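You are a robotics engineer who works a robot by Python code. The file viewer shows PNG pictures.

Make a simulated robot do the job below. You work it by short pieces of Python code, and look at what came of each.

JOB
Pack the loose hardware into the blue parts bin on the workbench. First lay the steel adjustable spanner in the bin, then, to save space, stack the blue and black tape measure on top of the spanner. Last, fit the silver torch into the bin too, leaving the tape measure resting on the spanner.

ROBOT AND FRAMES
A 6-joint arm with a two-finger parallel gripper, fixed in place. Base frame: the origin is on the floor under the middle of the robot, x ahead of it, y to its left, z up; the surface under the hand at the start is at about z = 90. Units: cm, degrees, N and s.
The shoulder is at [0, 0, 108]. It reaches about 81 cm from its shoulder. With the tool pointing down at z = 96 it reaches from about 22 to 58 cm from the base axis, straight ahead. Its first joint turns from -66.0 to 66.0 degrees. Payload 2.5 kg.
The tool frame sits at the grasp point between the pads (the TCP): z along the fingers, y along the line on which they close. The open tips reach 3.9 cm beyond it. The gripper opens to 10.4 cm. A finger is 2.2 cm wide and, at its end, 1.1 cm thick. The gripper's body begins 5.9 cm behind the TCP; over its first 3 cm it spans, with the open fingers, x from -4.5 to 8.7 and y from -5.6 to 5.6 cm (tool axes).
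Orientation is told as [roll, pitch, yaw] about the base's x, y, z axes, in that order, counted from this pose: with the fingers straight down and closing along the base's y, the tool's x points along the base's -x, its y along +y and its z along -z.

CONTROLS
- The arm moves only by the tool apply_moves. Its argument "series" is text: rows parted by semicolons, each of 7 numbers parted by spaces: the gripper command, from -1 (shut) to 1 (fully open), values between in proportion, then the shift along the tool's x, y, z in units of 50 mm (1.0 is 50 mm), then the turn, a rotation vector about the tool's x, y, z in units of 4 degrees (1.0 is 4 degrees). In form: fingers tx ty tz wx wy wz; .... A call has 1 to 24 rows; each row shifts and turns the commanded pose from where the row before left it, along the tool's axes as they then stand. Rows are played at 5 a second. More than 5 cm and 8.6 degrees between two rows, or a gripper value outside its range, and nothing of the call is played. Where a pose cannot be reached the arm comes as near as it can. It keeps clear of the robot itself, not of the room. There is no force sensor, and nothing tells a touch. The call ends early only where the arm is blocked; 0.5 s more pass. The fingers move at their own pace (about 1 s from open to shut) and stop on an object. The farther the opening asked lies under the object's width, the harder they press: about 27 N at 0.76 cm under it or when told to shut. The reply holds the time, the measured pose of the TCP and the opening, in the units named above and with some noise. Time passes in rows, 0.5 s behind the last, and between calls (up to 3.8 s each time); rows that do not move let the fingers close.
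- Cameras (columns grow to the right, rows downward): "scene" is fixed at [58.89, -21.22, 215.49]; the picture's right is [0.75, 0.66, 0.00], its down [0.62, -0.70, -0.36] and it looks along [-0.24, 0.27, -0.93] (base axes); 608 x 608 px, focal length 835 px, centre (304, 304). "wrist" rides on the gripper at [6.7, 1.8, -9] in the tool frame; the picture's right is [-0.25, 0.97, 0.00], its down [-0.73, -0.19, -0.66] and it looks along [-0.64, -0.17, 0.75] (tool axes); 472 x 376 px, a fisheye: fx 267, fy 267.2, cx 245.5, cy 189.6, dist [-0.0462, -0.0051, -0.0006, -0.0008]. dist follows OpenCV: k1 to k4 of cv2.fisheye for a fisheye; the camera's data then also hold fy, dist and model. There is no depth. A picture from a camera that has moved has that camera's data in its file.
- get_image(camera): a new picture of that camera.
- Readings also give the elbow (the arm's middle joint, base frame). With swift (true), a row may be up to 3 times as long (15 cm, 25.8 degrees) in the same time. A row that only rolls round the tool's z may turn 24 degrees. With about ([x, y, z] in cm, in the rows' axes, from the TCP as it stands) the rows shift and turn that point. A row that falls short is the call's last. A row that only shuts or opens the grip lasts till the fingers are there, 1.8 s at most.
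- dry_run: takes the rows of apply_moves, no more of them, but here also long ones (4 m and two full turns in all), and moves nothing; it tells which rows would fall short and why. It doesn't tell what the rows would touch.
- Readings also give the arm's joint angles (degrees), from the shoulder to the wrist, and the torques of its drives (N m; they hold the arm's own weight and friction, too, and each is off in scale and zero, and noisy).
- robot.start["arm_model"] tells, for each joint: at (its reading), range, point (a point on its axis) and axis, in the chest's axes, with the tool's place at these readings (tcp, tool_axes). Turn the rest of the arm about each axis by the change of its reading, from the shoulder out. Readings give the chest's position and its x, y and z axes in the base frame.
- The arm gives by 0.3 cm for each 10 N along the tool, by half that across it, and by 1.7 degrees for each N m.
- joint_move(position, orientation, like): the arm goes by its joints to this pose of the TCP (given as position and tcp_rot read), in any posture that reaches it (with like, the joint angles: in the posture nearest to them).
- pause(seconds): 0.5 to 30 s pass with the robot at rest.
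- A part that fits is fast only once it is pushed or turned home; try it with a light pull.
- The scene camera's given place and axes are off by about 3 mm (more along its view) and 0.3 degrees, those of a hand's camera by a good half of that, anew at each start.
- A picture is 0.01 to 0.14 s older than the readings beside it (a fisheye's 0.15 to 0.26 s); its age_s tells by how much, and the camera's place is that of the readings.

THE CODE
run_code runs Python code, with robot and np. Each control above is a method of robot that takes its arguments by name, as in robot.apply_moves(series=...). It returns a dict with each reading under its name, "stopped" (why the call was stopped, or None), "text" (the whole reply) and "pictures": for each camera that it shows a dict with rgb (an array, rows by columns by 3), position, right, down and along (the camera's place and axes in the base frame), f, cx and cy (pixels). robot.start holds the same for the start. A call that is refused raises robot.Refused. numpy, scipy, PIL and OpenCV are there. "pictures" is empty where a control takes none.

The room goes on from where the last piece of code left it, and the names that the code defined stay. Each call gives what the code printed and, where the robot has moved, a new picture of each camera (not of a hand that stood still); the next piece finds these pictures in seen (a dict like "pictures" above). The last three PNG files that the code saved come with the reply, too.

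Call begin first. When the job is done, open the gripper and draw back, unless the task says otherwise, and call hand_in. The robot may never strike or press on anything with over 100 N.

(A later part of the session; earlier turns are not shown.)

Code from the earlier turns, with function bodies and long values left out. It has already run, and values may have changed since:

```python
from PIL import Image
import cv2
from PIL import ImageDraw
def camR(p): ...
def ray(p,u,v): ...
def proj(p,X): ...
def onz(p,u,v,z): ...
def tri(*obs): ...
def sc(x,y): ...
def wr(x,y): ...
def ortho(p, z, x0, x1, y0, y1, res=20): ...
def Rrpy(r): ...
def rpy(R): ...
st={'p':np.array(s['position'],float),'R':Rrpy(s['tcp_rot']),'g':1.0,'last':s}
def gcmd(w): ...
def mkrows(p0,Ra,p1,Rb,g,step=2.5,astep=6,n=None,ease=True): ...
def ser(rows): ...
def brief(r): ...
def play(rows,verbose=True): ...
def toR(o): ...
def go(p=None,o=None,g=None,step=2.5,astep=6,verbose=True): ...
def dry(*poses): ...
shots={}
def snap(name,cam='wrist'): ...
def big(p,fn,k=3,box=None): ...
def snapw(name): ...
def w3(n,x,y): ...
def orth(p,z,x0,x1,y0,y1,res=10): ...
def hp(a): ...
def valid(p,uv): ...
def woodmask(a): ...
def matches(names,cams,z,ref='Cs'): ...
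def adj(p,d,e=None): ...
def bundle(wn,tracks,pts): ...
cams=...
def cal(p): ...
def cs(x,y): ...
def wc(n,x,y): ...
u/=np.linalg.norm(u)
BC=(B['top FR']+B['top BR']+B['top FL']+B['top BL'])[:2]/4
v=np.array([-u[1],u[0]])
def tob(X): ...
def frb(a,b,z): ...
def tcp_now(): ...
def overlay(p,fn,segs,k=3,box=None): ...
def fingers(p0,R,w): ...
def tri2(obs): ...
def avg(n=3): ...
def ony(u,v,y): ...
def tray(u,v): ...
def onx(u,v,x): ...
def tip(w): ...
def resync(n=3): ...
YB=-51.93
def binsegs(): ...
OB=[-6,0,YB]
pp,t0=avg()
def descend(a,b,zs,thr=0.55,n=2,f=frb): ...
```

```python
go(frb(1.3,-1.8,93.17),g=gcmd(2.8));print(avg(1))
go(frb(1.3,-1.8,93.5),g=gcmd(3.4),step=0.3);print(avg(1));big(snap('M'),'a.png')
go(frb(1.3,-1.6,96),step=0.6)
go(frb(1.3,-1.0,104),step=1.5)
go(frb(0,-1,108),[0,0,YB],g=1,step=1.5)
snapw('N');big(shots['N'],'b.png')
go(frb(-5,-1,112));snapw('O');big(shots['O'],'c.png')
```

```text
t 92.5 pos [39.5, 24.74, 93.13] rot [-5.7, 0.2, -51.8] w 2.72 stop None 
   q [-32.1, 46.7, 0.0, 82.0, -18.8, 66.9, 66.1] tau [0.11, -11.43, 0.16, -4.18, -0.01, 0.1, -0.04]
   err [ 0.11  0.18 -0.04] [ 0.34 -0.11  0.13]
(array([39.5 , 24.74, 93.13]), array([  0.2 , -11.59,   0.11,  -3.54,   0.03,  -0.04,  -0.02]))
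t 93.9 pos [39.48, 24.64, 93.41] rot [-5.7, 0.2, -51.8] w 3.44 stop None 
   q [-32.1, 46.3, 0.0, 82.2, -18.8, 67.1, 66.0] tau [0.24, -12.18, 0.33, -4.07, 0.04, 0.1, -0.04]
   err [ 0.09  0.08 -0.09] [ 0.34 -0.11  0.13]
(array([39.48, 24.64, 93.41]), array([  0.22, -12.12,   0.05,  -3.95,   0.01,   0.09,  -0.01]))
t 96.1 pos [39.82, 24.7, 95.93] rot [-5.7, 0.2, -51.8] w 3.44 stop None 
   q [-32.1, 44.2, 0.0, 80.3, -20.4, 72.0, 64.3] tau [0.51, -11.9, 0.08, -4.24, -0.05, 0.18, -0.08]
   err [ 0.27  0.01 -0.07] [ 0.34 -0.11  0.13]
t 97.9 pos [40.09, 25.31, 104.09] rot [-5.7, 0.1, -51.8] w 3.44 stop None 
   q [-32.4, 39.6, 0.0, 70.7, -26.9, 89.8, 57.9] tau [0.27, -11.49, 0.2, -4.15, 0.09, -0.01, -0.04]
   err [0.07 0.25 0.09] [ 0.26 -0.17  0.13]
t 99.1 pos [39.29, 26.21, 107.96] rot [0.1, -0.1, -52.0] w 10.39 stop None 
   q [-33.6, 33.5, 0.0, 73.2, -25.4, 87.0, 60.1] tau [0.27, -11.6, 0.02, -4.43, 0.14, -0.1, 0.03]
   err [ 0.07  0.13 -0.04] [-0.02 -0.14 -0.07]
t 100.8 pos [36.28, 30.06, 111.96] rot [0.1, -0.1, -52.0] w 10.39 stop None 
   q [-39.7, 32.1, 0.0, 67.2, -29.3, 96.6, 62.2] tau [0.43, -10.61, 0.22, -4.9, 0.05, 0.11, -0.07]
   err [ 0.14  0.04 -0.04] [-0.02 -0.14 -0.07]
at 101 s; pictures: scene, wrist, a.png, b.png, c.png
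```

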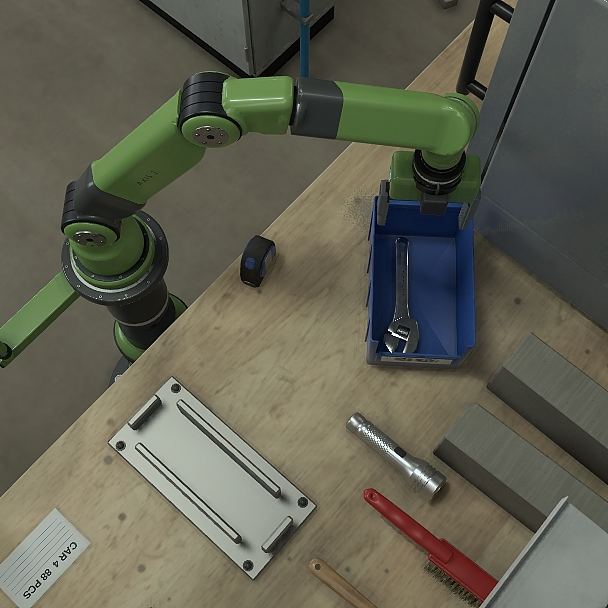

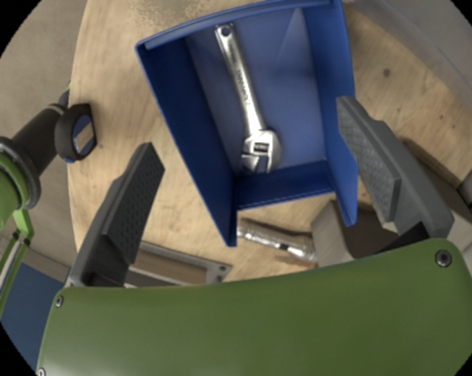

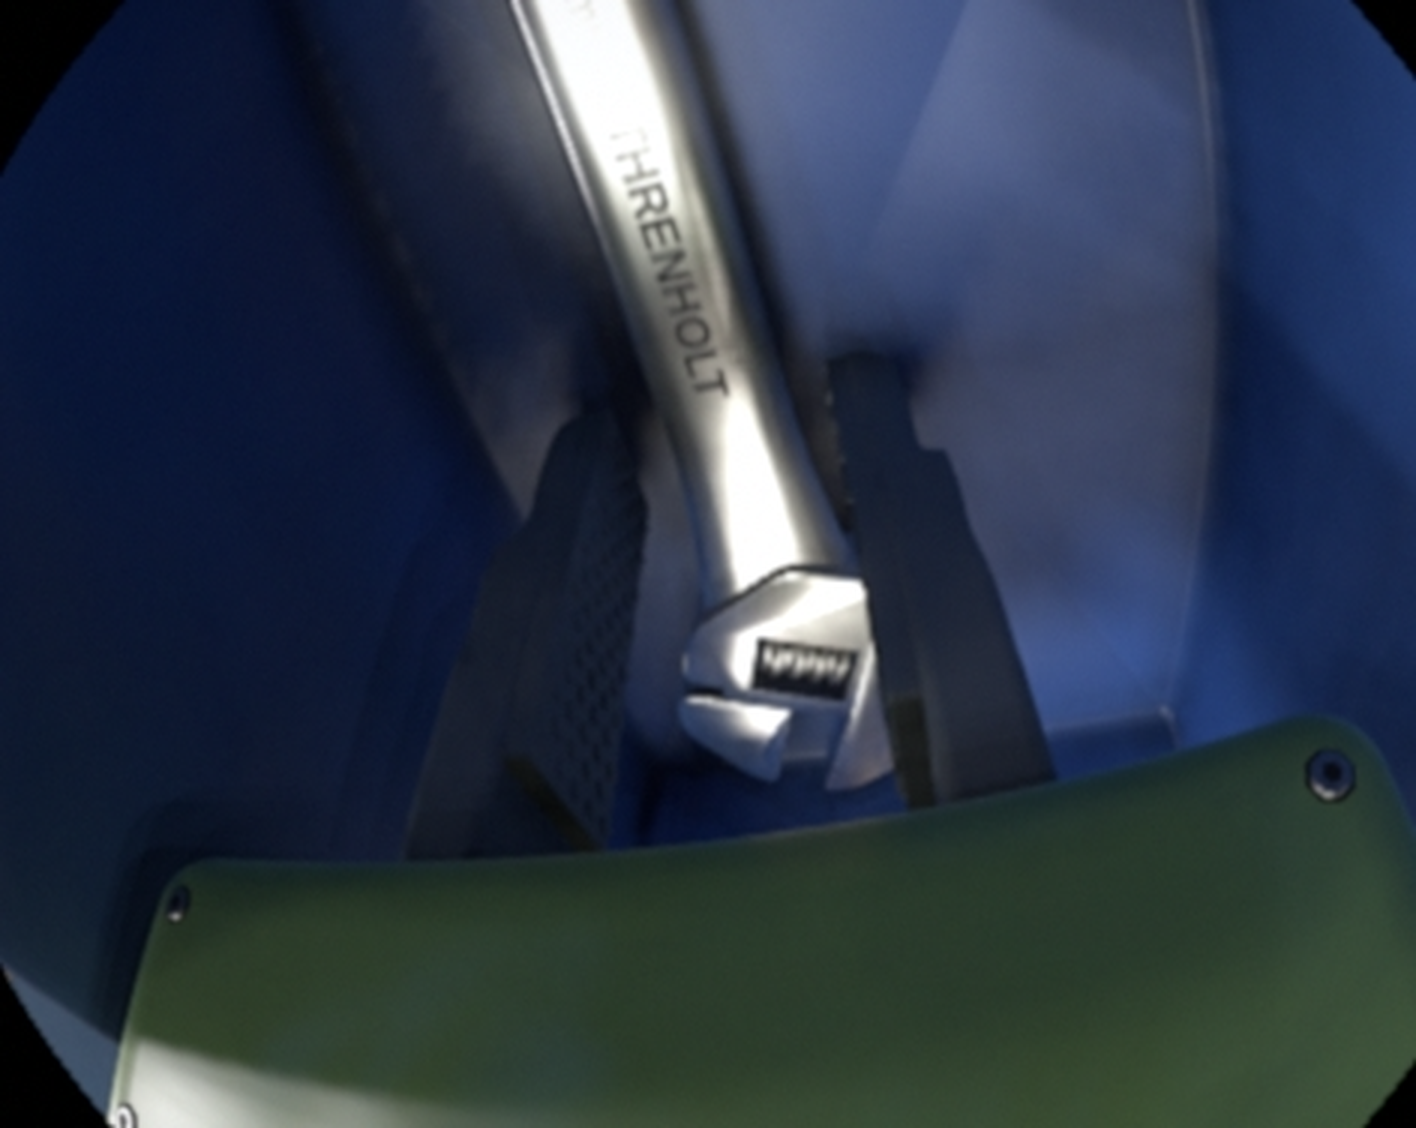

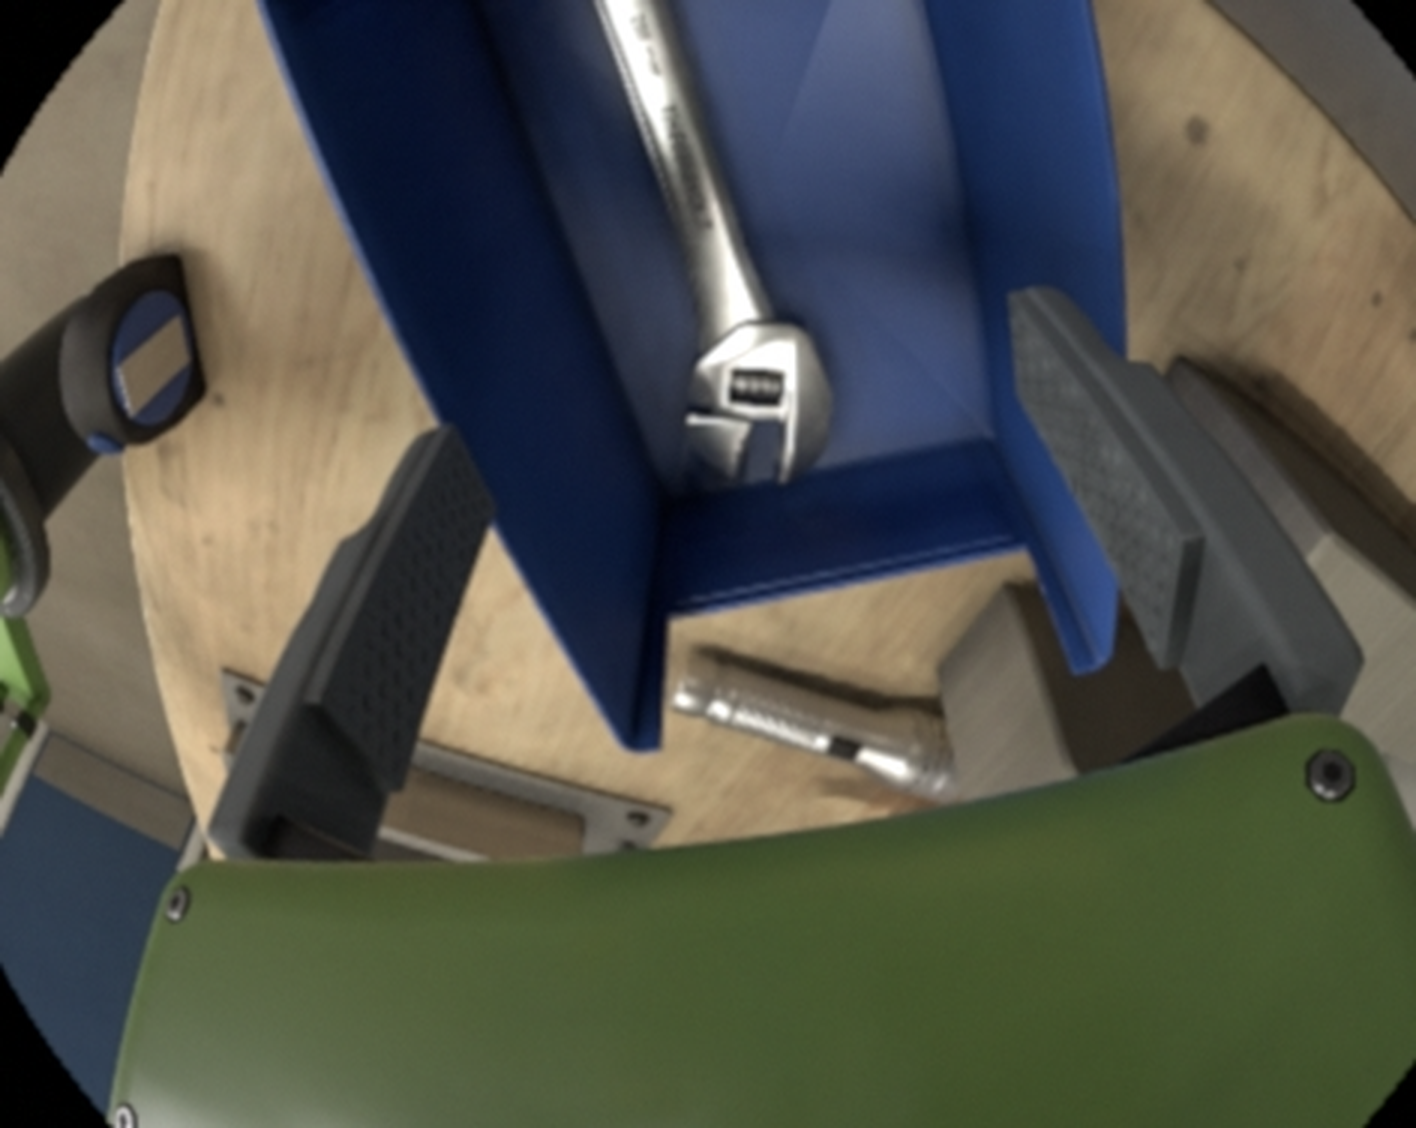

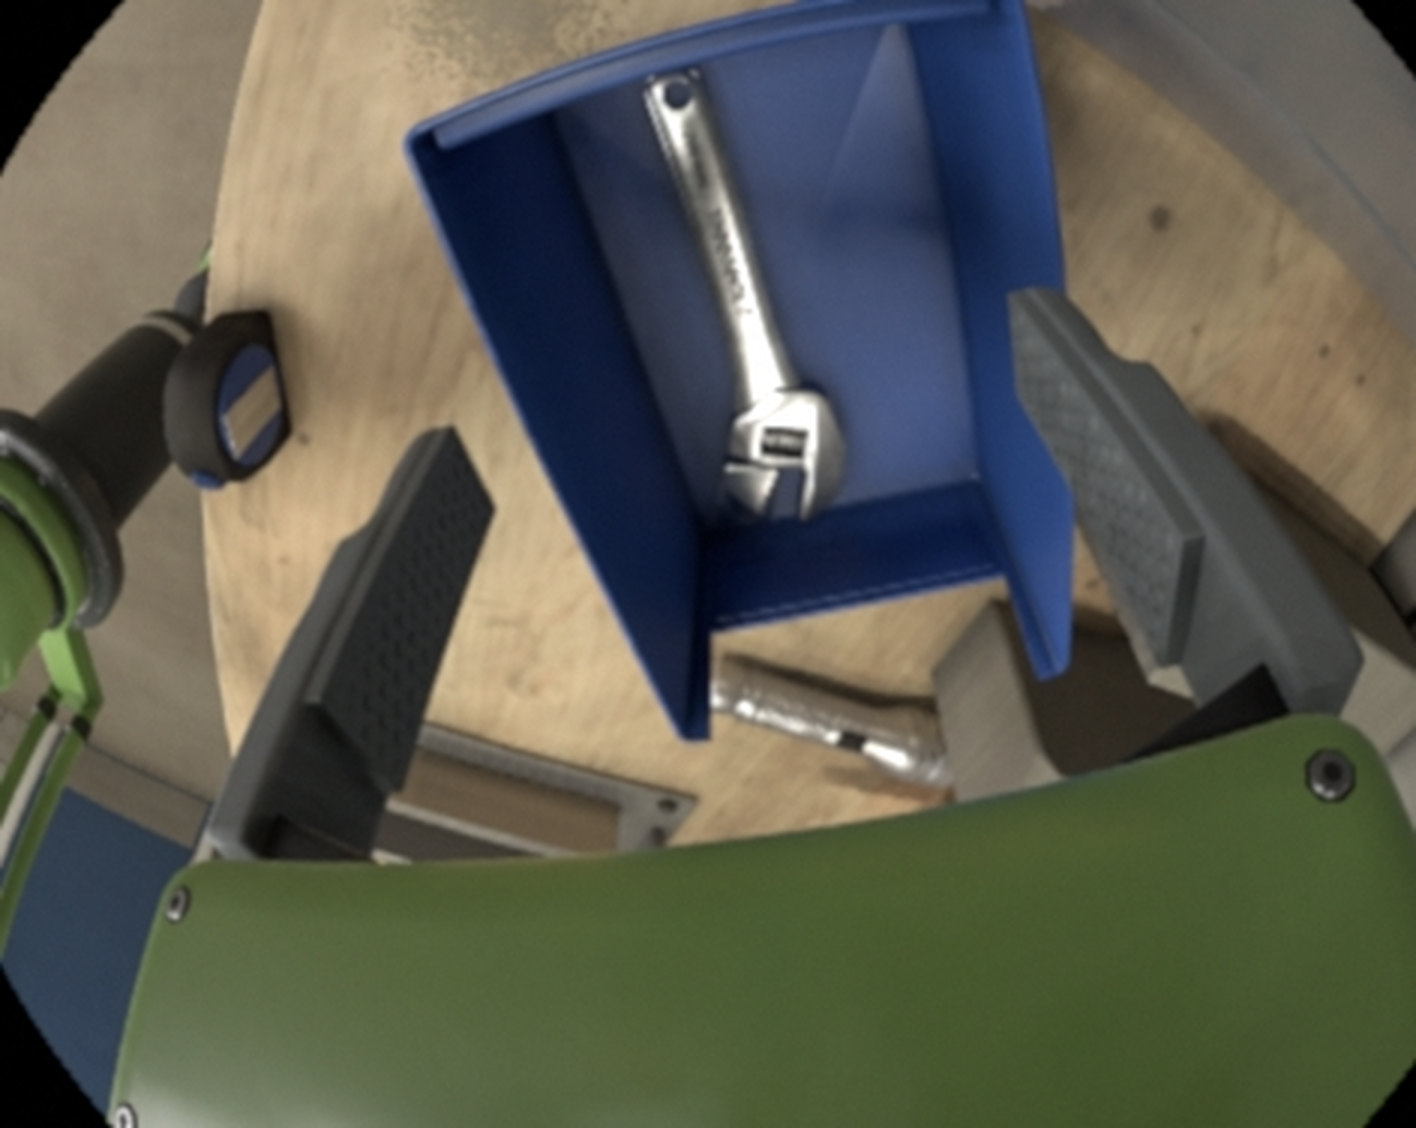

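```python
snap('Os','scene')
for k in('M','N','O','Os'): cams[k]=cal(shots[k])
print('worm',tob(tri(wc('M',805,668),wc('N',756,386),wc('O',785,441))[0]))
print('hole',tob(onz(*wc('O',677,94),91.1)))
def orthob(p,z,a0,a1,b0,b1,res=40):
    as_=np.arange(a1,a0,-1/res);bs=np.arange(b1,b0,-1/res);A,Bm=np.meshgrid(as_,bs,indexing='ij')
    X=np.concatenate([BC+A[...,None]*u+Bm[...,None]*v,np.full(A.shape+(1,),z)],-1)
    uv=proj(p,X).astype(np.float32);im=Image.fromarray(cv2.remap(p['rgb'],uv[...,0],uv[...,1],cv2.INTER_CUBIC));d=ImageDraw.Draw(im)
    for a in range(int(np.ceil(a0/2))*2,int(a1)+1,2):
        for b in range(int(np.ceil(b0/2))*2,int(b1)+1,2):
            x_=(b1-b)*res;y_=(a1-a)*res;d.line([x_-4,y_,x_+4,y_],fill=(255,255,0));d.line([x_,y_-4,x_,y_+4],fill=(255,255,0))
        d.text((2,(a1-a)*res-12),str(a),fill=(255,0,0))
    for b in range(int(np.ceil(b0/2))*2,int(b1)+1,2): d.text(((b1-b)*res+2,2),str(b),fill=(255,0,0))
    return im
def hcat(ims,fn):
    im=Image.new('RGB',(sum(i.width for i in ims),max(i.height for i in ims)));x_=0
    for i in ims: im.paste(i,(x_,0));x_+=i.width
    im.save(fn)
hcat([orthob(cams[k],91.9,-12,12,-7,7) for k in('N','O','Os')],'a.png')
go([24,20,110],[0,0,-67]);go([18.5,15,104.5],[0,0,-67]);snapw('P');big(shots['P'],'b.png')
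```

```text
worm [ 5.95 -1.51 92.23]
hole [-9.13 -1.93 91.1 ]
t 103.3 pos [24.17, 20.12, 109.92] rot [0.3, 0.1, -67.1] w 10.39 stop None 
   q [-39.7, 5.8, 0.0, 111.1, -20.6, 74.1, 86.0] tau [0.0, -6.4, 0.08, -4.37, 0.1, -0.07, 0.04]
   err [ 0.17  0.12 -0.08] [ 0.21 -0.24 -0.1 ]
t 104.7 pos [18.66, 15.11, 104.28] rot [0.3, 0.1, -67.1] w 10.39 stop None 
   q [-38.9, -1.4, 0.0, 133.1, -14.9, 56.2, 90.9] tau [0.2, -3.65, 0.14, -4.22, -0.02, 0.08, -0.03]
   err [ 0.16  0.11 -0.22] [ 0.21 -0.24 -0.1 ]
at 105 s; pictures: scene, wrist, a.png, b.png
```

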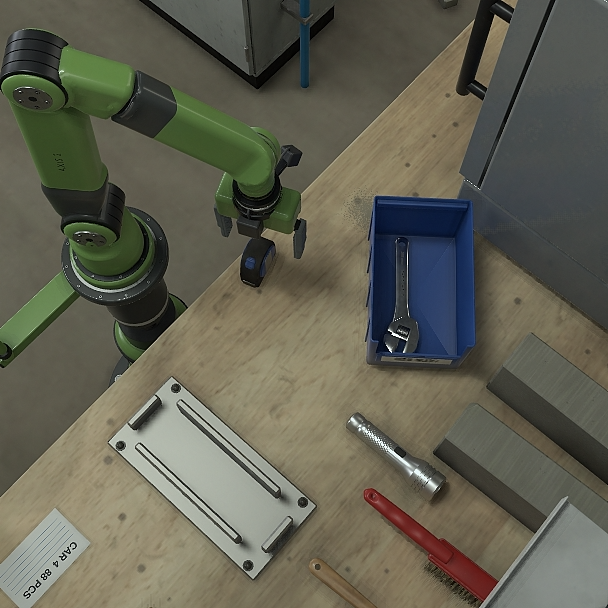

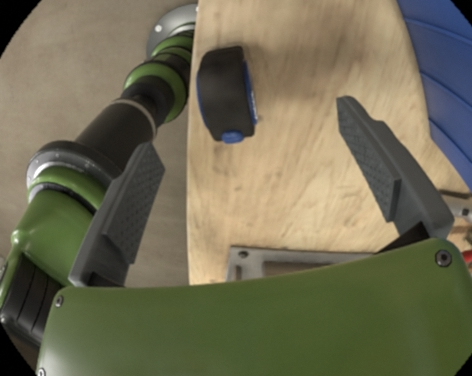

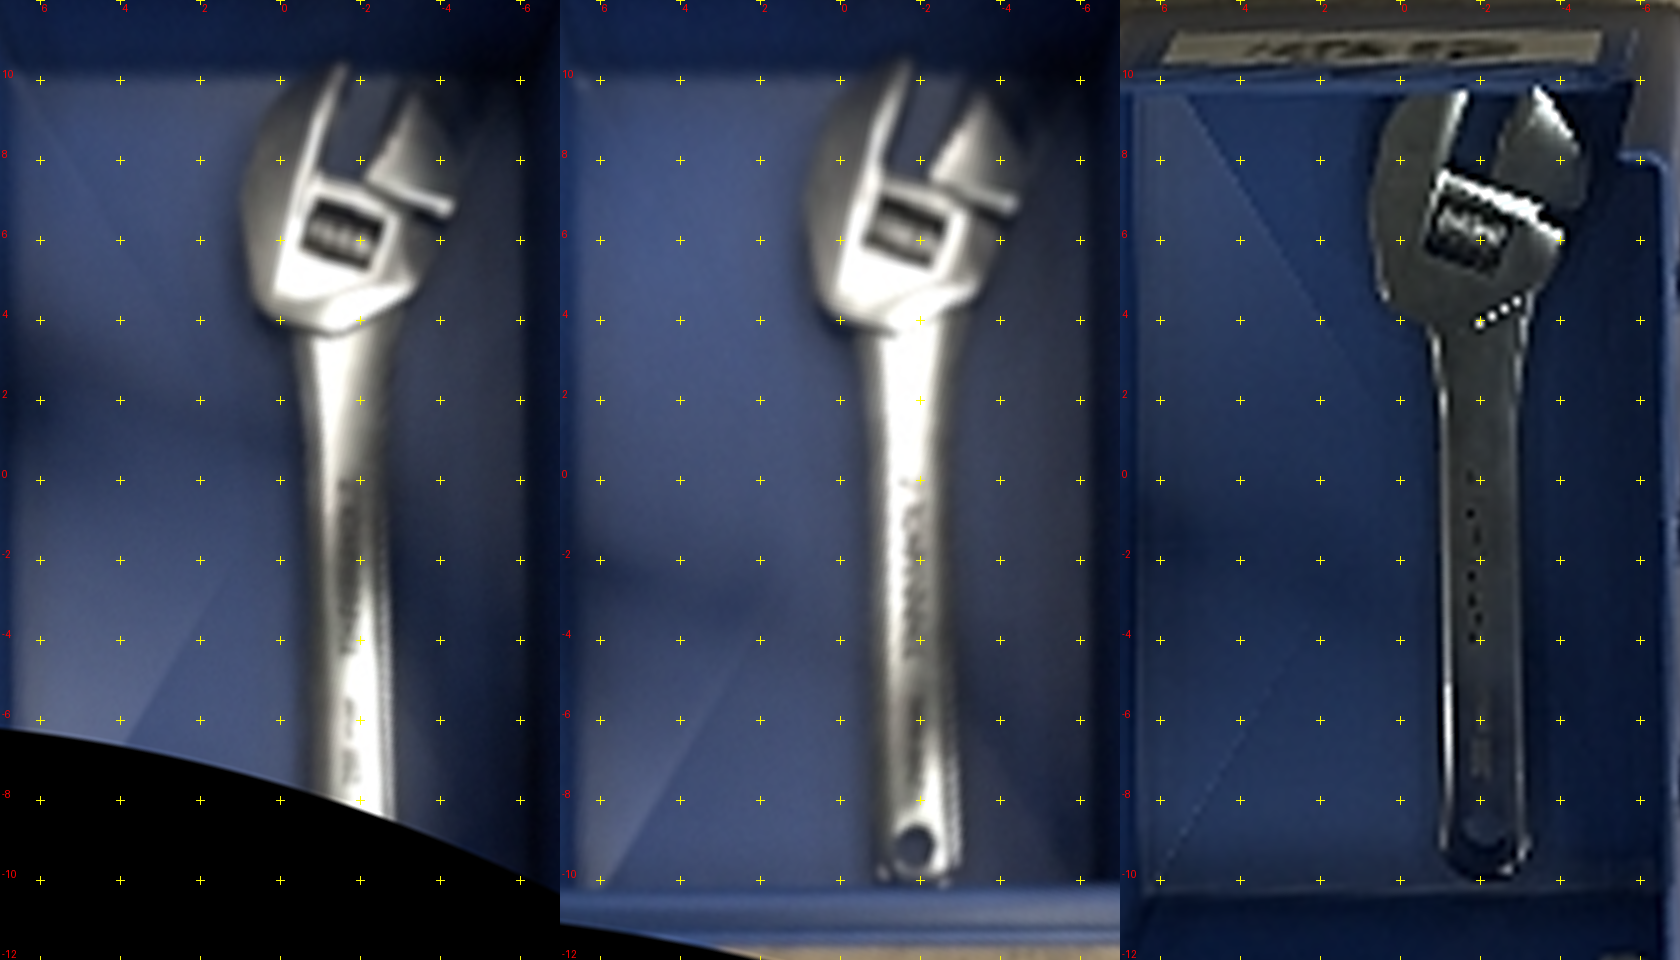

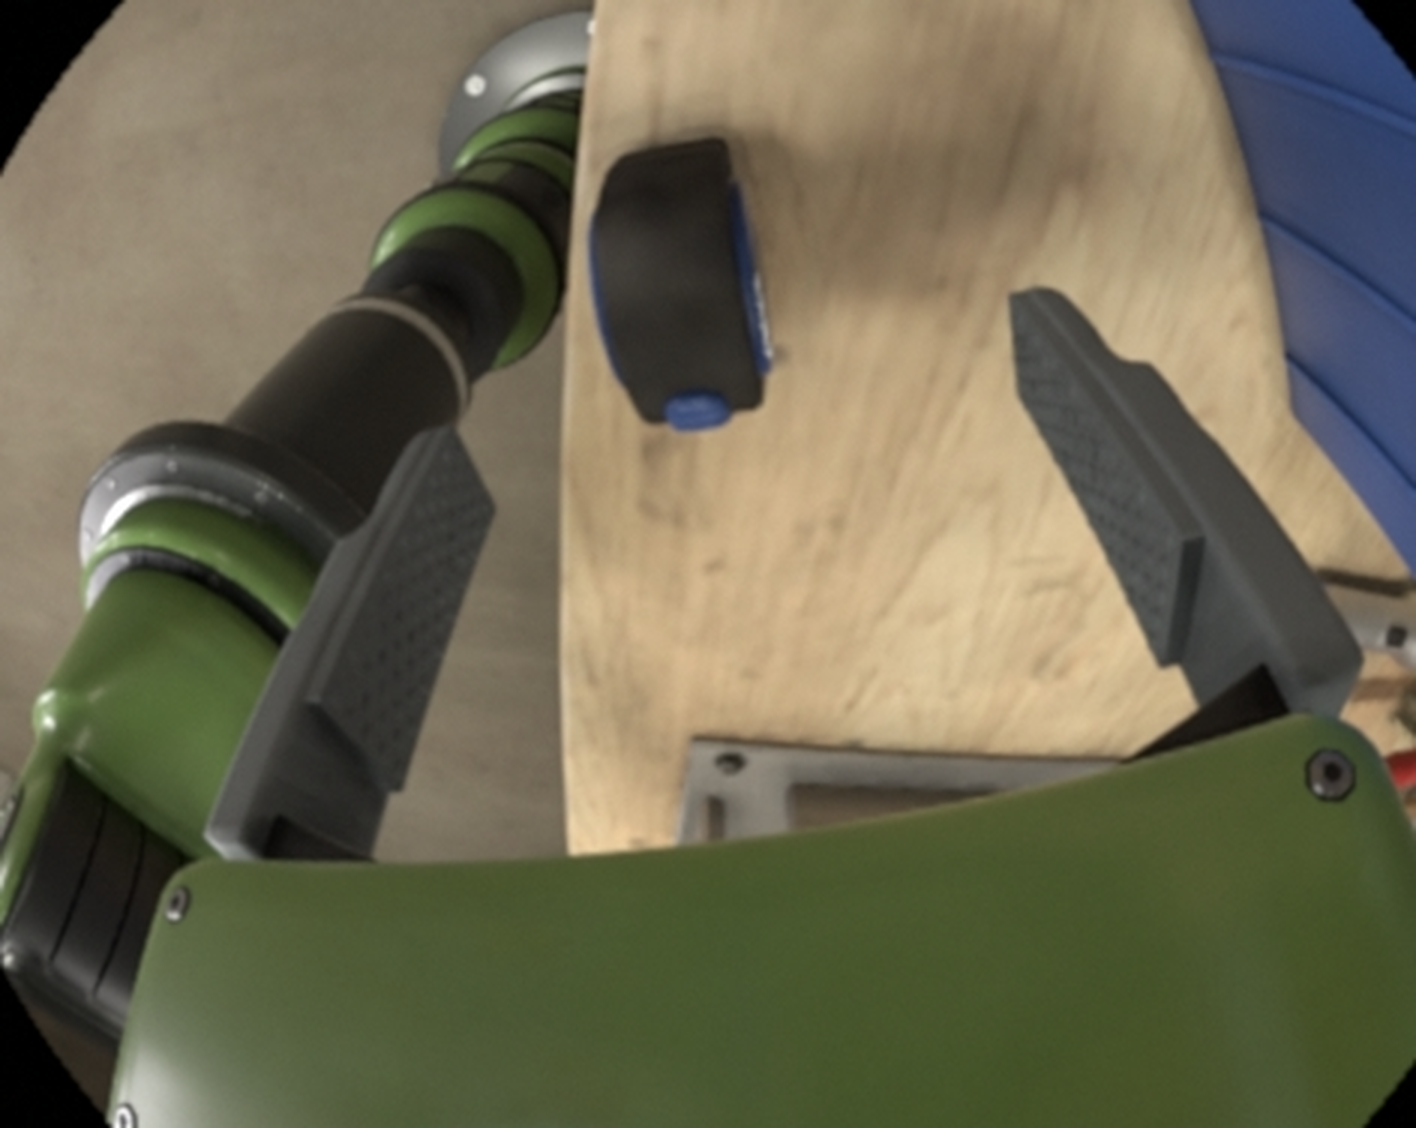

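```python
for k in('P','G','I'): cams[k]=cal(shots[k])
T={}
for n,d in {'back':dict(N=(181,255),O=(271,311),D=(254,352),E=(106,389),G=(40,420),B=(450,181),I=(163,213)),
 'front':dict(N=(205,392),O=(291,432),D=(380,378),E=(244,430),G=(165,462),I=(187,350)),
 'disc':dict(N=(153,358),O=(251,404),D=(280,398),E=(117,455),I=(133,315)),
 'btn':dict(B=(380,331),C=(624,390),D=(301,485),E=(133,567),P=(697,412),G=(50,615))}.items():
    T[n],e=tri(*[wc(k,*v_) for k,v_ in d.items()]);print(n,T[n],e)
d=T['front']-T['back'];print(np.degrees(np.arctan2(d[1],d[0])),np.linalg.norm(d))
hcat([ortho(cams['P'],94,13,23,7,20,50),ortho(cams['C'],94,13,23,7,20,50),ortho(cams['Os'],94,13,23,7,20,50)],'a.png')
# side elevation on the plane of the side face
e1=np.r_[d[:2]/np.linalg.norm(d[:2]),0]
def elev(p,O,res=50):
    ss=np.arange(-6,6,1/res);zs=np.arange(99,89,-1/res);Z,Sx=np.meshgrid(zs,ss,indexing='ij')
    X=O[None,None,:]*[1,1,0]+Sx[...,None]*e1+Z[...,None]*np.array([0,0,1.]);uv=proj(p,X).astype(np.float32)
    a=cv2.remap(p['rgb'],uv[...,0],uv[...,1],cv2.INTER_CUBIC);a=(255*(a/255)**.6).astype(np.uint8);im=Image.fromarray(a);dd=ImageDraw.Draw(im)
    for s_ in range(-5,6):
        for z in range(90,99): dd.ellipse([(s_+6)*res-1,(99-z)*res-1,(s_+6)*res+1,(99-z)*res+1],fill='yellow' if s_ and z!=90 else 'red')
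    return im
hcat([elev(cams[k],T['disc']) for k in('D','E','N')],'b.png')
```

```text
back [17.95 17.95 90.15] [0.12 0.14 0.2  0.14 0.24 0.02 0.08]
front [20.03 11.62 90.25] [0.05 0.06 0.24 0.18 0.16 0.12]
disc [19.18 15.01 93.58] [0.07 0.03 0.07 0.1  0.07]
btn [18.25 12.26 96.31] [0.07 0.01 0.05 0.03 0.14 0.05]
-71.8809769821683 6.667574085379931
at 105 s; pictures: a.png, b.png
```

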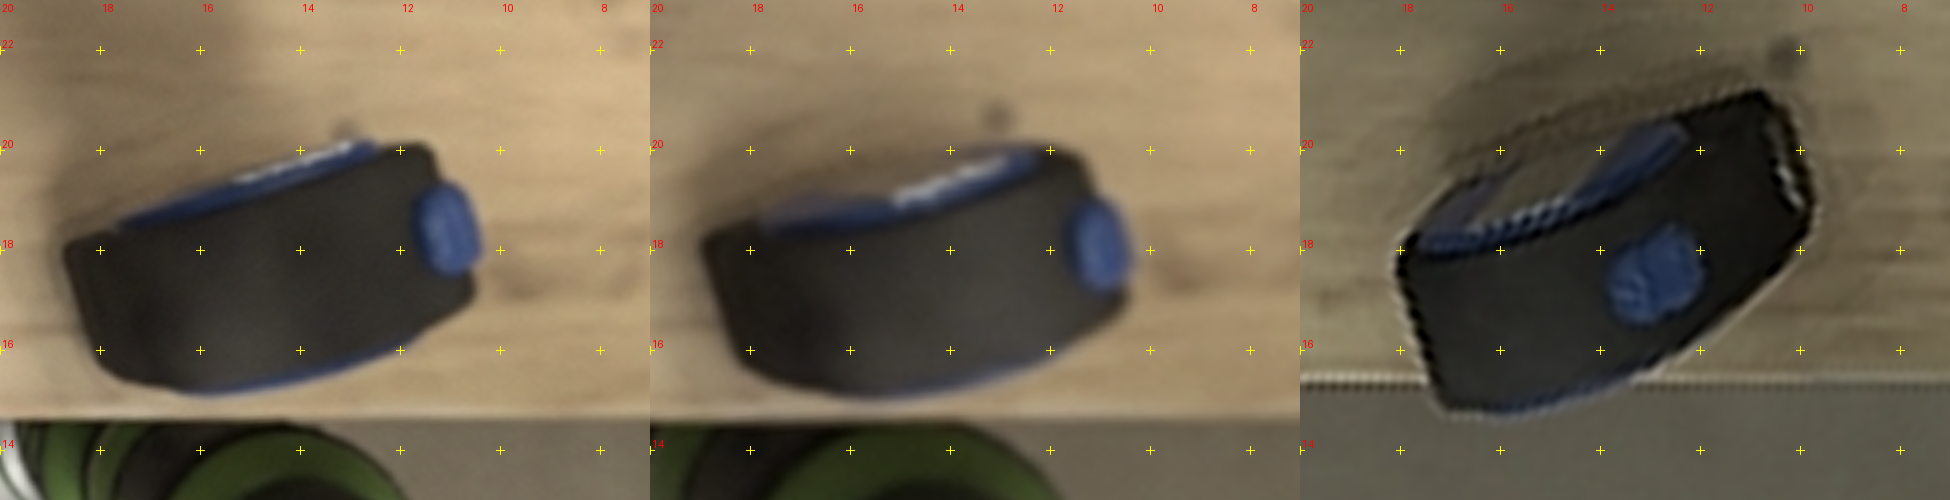

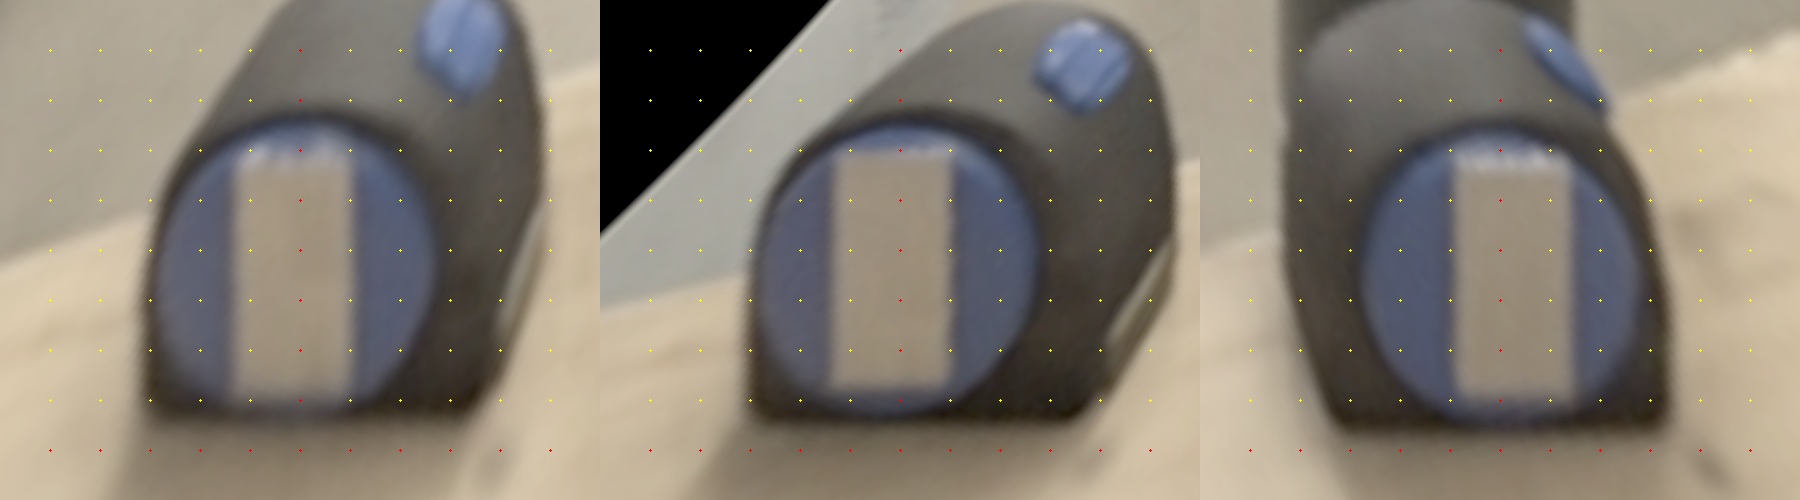

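```python
TG=np.array([17.6,14.42]);YT=-72
dry(([*TG,103],[0,0,YT]),([*TG,95.4],[0,0,YT]))
go([*TG,102],[0,0,YT],g=gcmd(6.5),step=1.0);snapw('Q')
go([*TG,98.5],step=0.8);print(avg(2));snap('R')
hcat([ortho(cal(shots['Q']),95,13,23,9,20,50),ortho(cal(shots['R']),95,13,23,9,20,50)],'a.png');big(shots['R'],'b.png')
```

```text
every row is in reach
t 106.3 pos [17.78, 14.45, 101.81] rot [0.0, 0.1, -72.0] w 6.47 stop None 
   q [-39.2, -0.1, 0.0, 138.2, -12.7, 48.6, 98.6] tau [0.72, -3.46, 0.03, -3.43, 0.12, -0.11, -0.07]
   err [ 0.18  0.03 -0.19] [0.1  0.03 0.  ]
t 108.4 pos [17.8, 14.35, 98.26] rot [0.0, 0.2, -72.0] w 6.47 stop None 
   q [-39.0, 5.8, 0.0, 141.9, -9.6, 37.3, 101.6] tau [0.09, -4.79, 0.25, -2.83, 0.09, -0.09, -0.01]
   err [ 0.2  -0.07 -0.24] [0.19 0.06 0.  ]
(array([17.8 , 14.36, 98.29]), array([ 0.08, -4.51,  0.1 , -3.13,  0.01, -0.04, -0.02]))
at 109 s; pictures: scene, wrist, a.png, b.png
```

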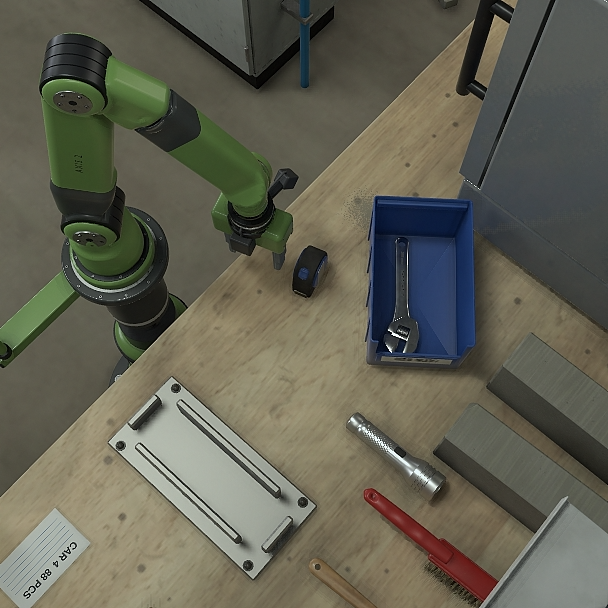

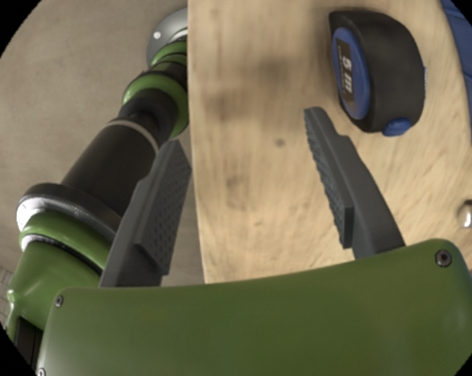

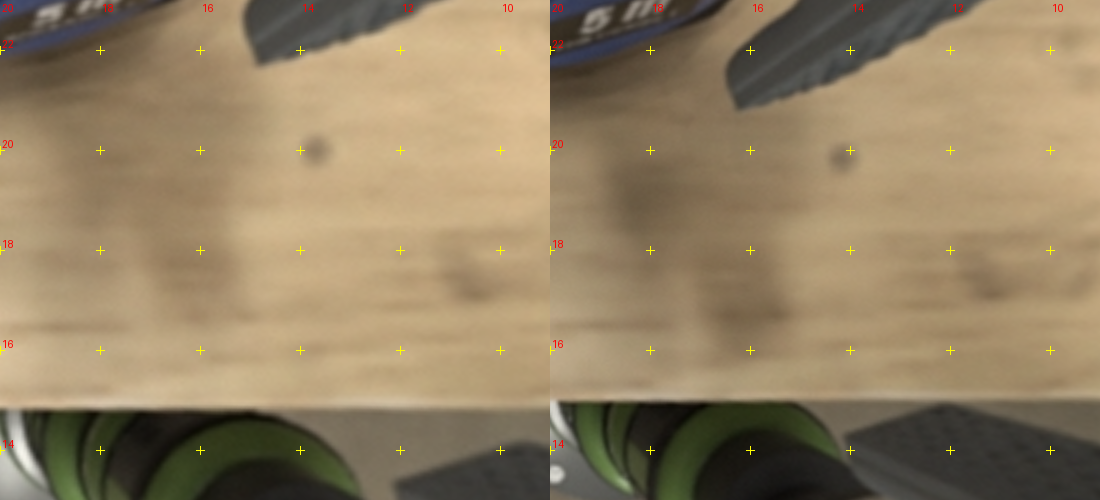

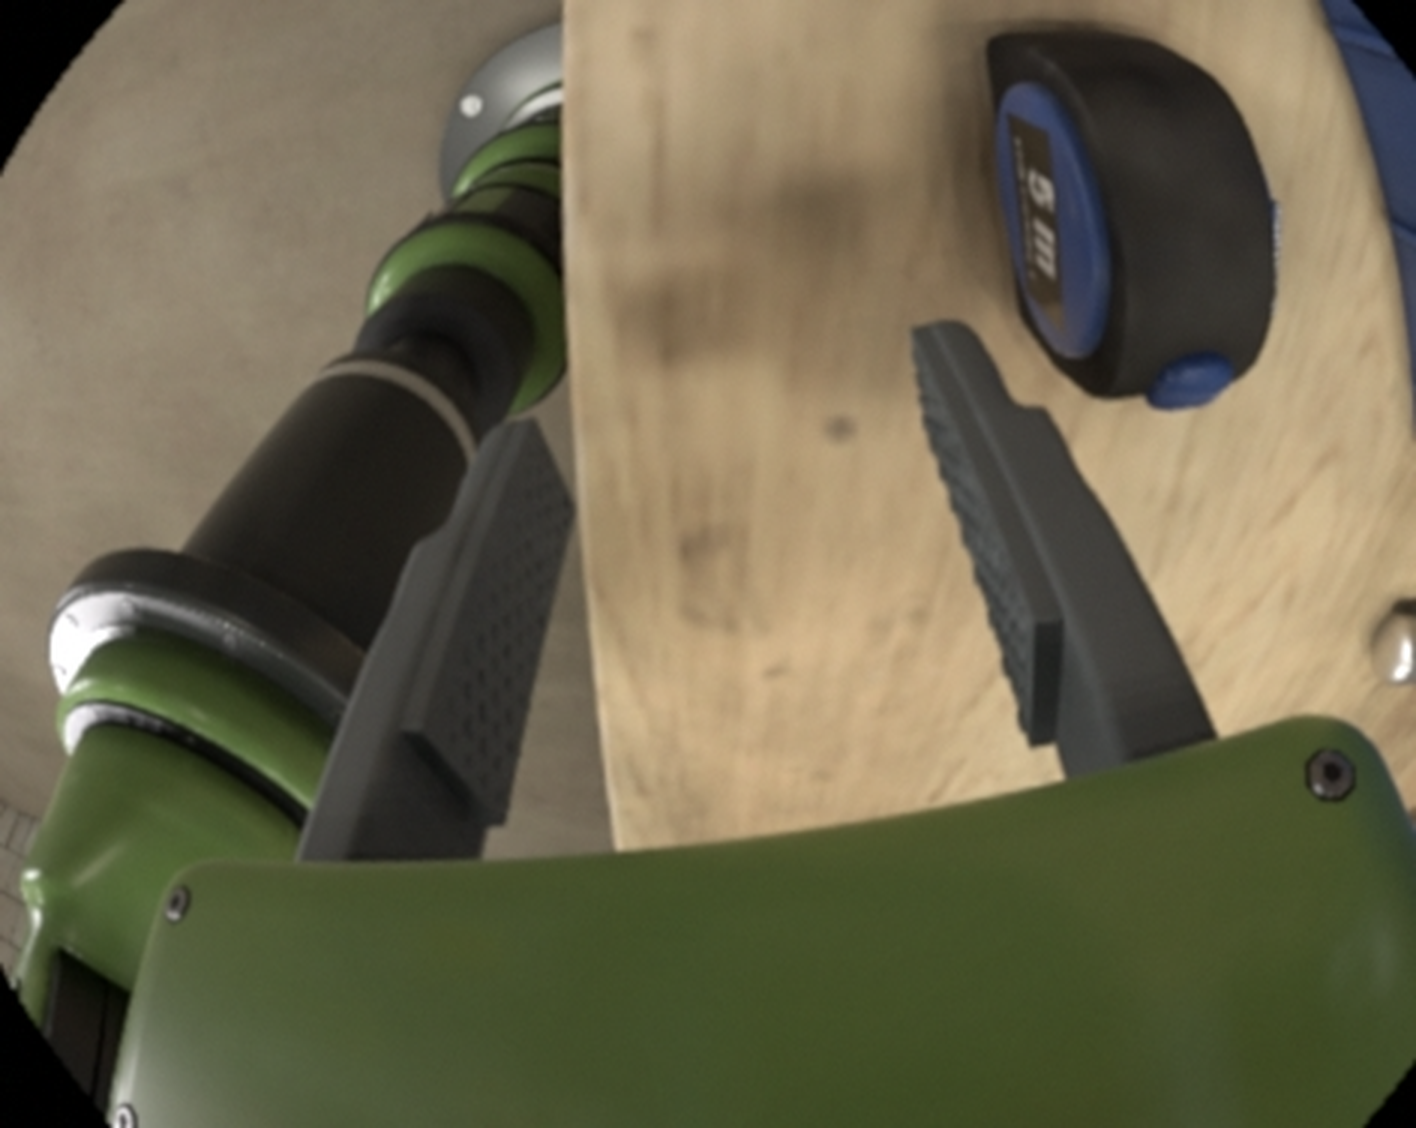

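```python
go([*TG,105],step=1.0);snapw('S1');snap('S1s','scene')
go([24,19,106],step=1.5);robot.pause(seconds=2);snap('S2');snap('S2s','scene')
for k in('Q','R','S1','S2','S1s','S2s'): cams[k]=cal(shots[k])
dd=np.abs(shots['S2s']['rgb'].astype(float)-shots['Os']['rgb']).mean(-1)
hcat([Image.fromarray(np.clip(dd*4,0,255).astype(np.uint8)).convert('RGB'),Image.fromarray(shots['Q']['rgb'])],'a.png')
big(shots['S1'],'b.png');big(shots['S2'],'c.png')
```

```text
t 111.3 pos [17.82, 14.52, 104.85] rot [0.0, 0.1, -72.1] w 6.47 stop None 
   q [-39.3, -3.9, 0.0, 134.0, -15.5, 58.1, 95.9] tau [-0.19, -3.66, 0.19, -4.02, -0.03, 0.02, -0.03]
   err [ 0.22  0.1  -0.15] [ 0.1   0.03 -0.1 ]
t 113.6 pos [24.07, 19.11, 105.97] rot [0.1, 0.1, -72.1] w 6.47 stop None 
   q [-38.4, 7.8, 0.0, 117.8, -17.2, 63.6, 93.3] tau [0.25, -6.01, 0.05, -4.28, 0.0, 0.02, -0.02]
   err [ 0.07  0.11 -0.03] [ 0.13 -0.06 -0.1 ]
at 116 s; pictures: scene, wrist, a.png, b.png, c.png
```

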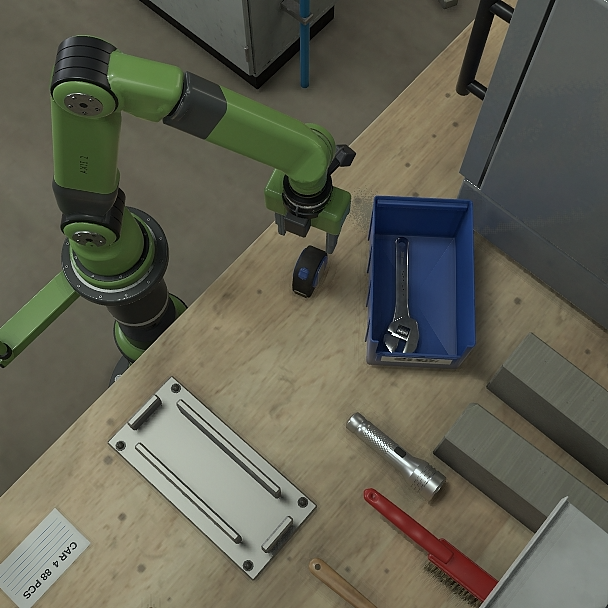

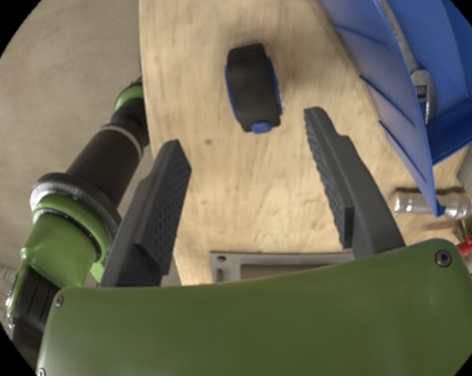

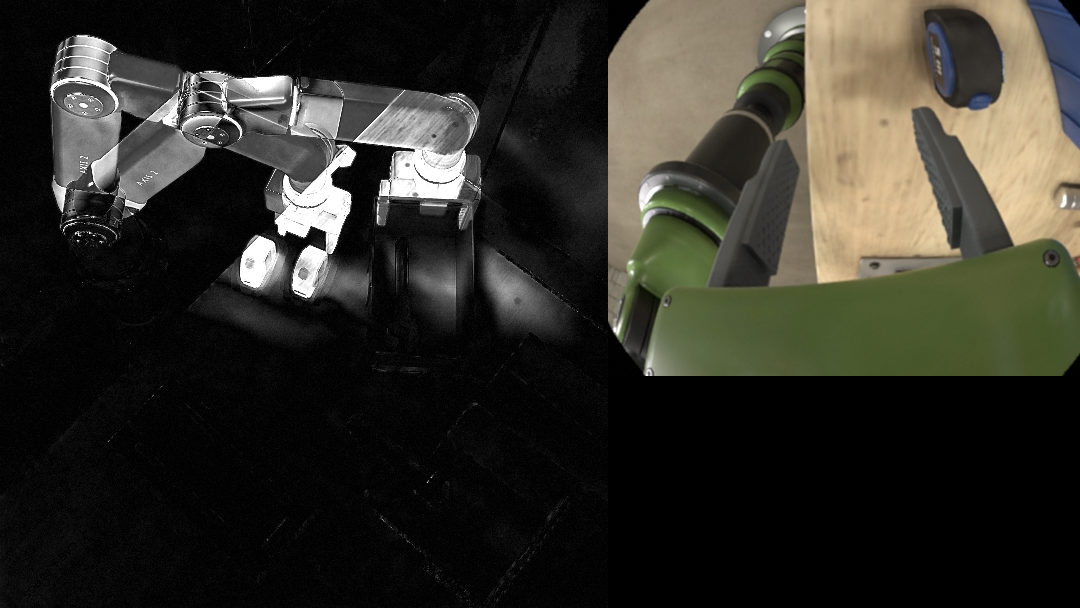

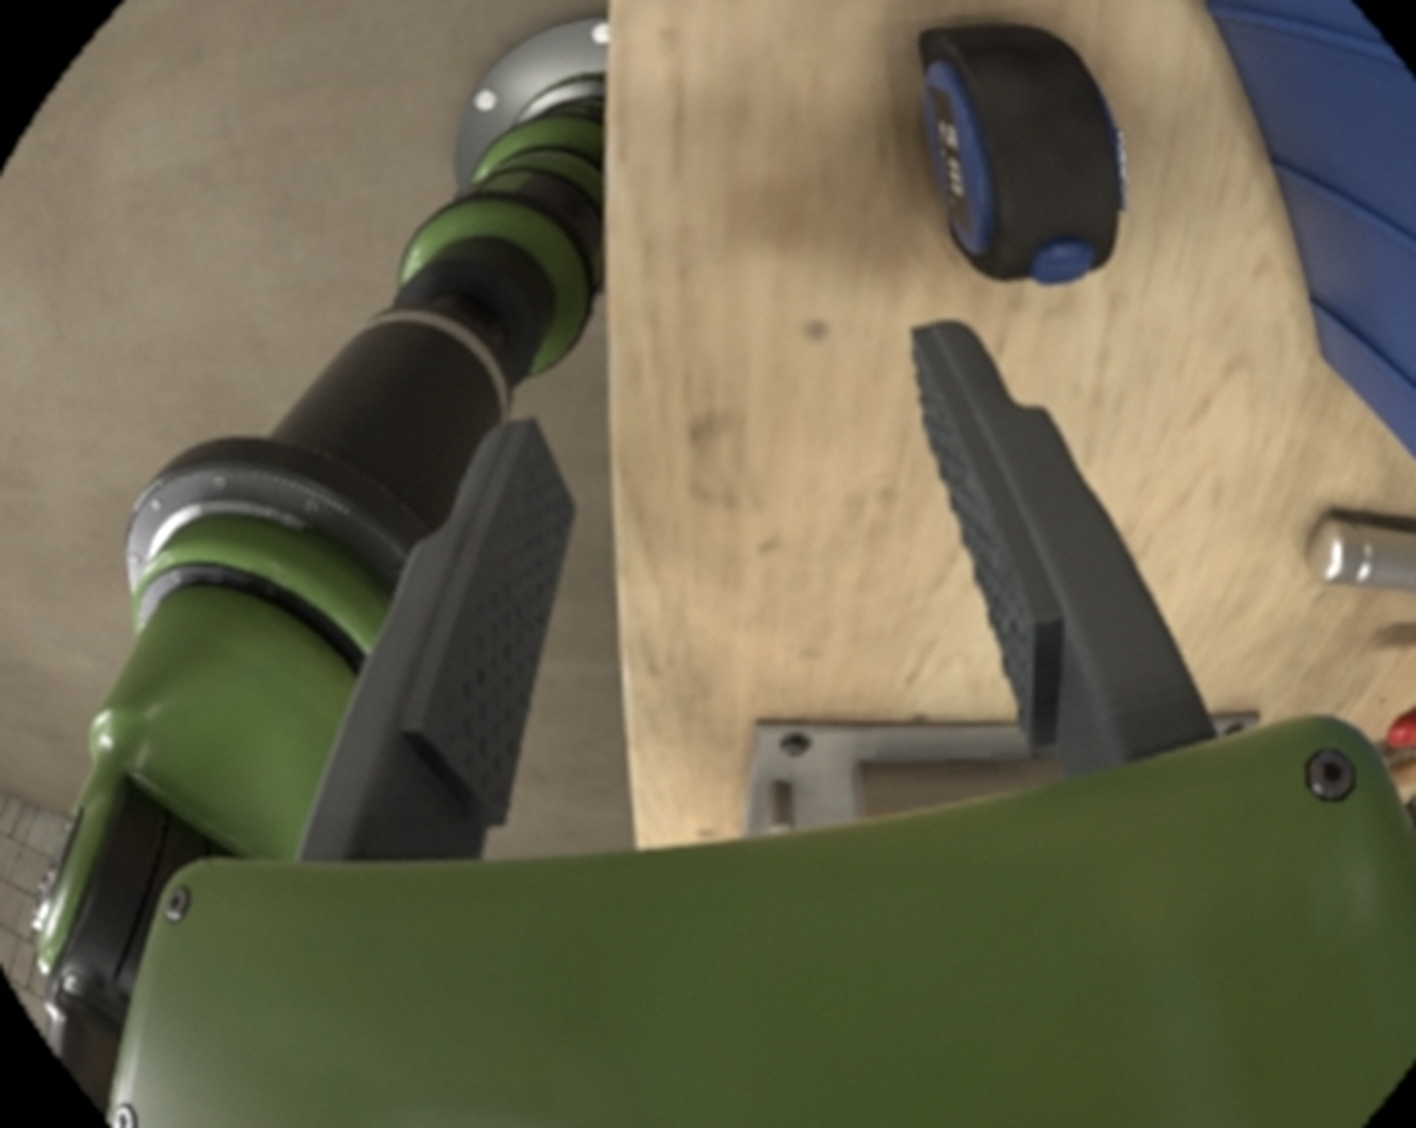

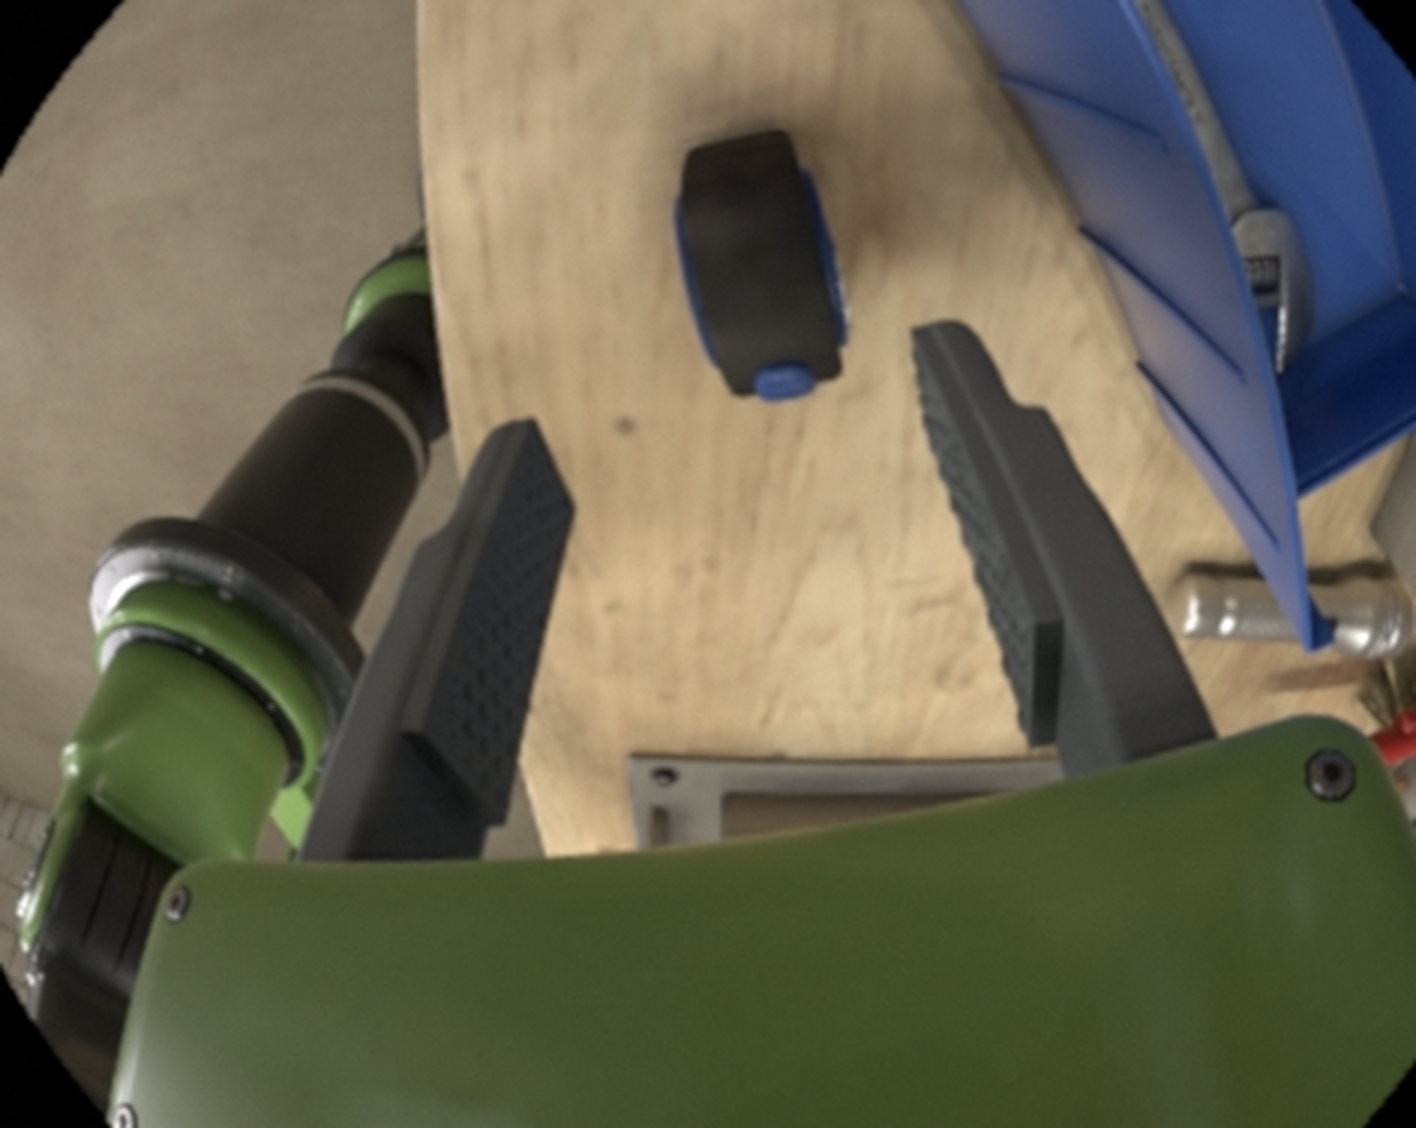

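```python
X,e=tri(wc('R',1192,380),wc('S1',1062,262),wc('S2',785,383));print('btn',X,e)
X2,e=tri(wc('R',990,42),wc('S1',921,35),wc('S2',686,155));print('back left',X2,e)
hcat([ortho(cams['S2'],94,20,30,10,24,50),ortho(cams['S1'],90.2,20,30,10,24,50),ortho(cams['S2s'],94,20,30,10,24,50)],'a.png')
```

```text
btn [25.76 16.47 96.21] [0.11 0.09 0.03]
back left [22.7  21.4  90.69] [0.06 0.06 0.01]
at 116 s; pictures: none, as the robot has not moved
```

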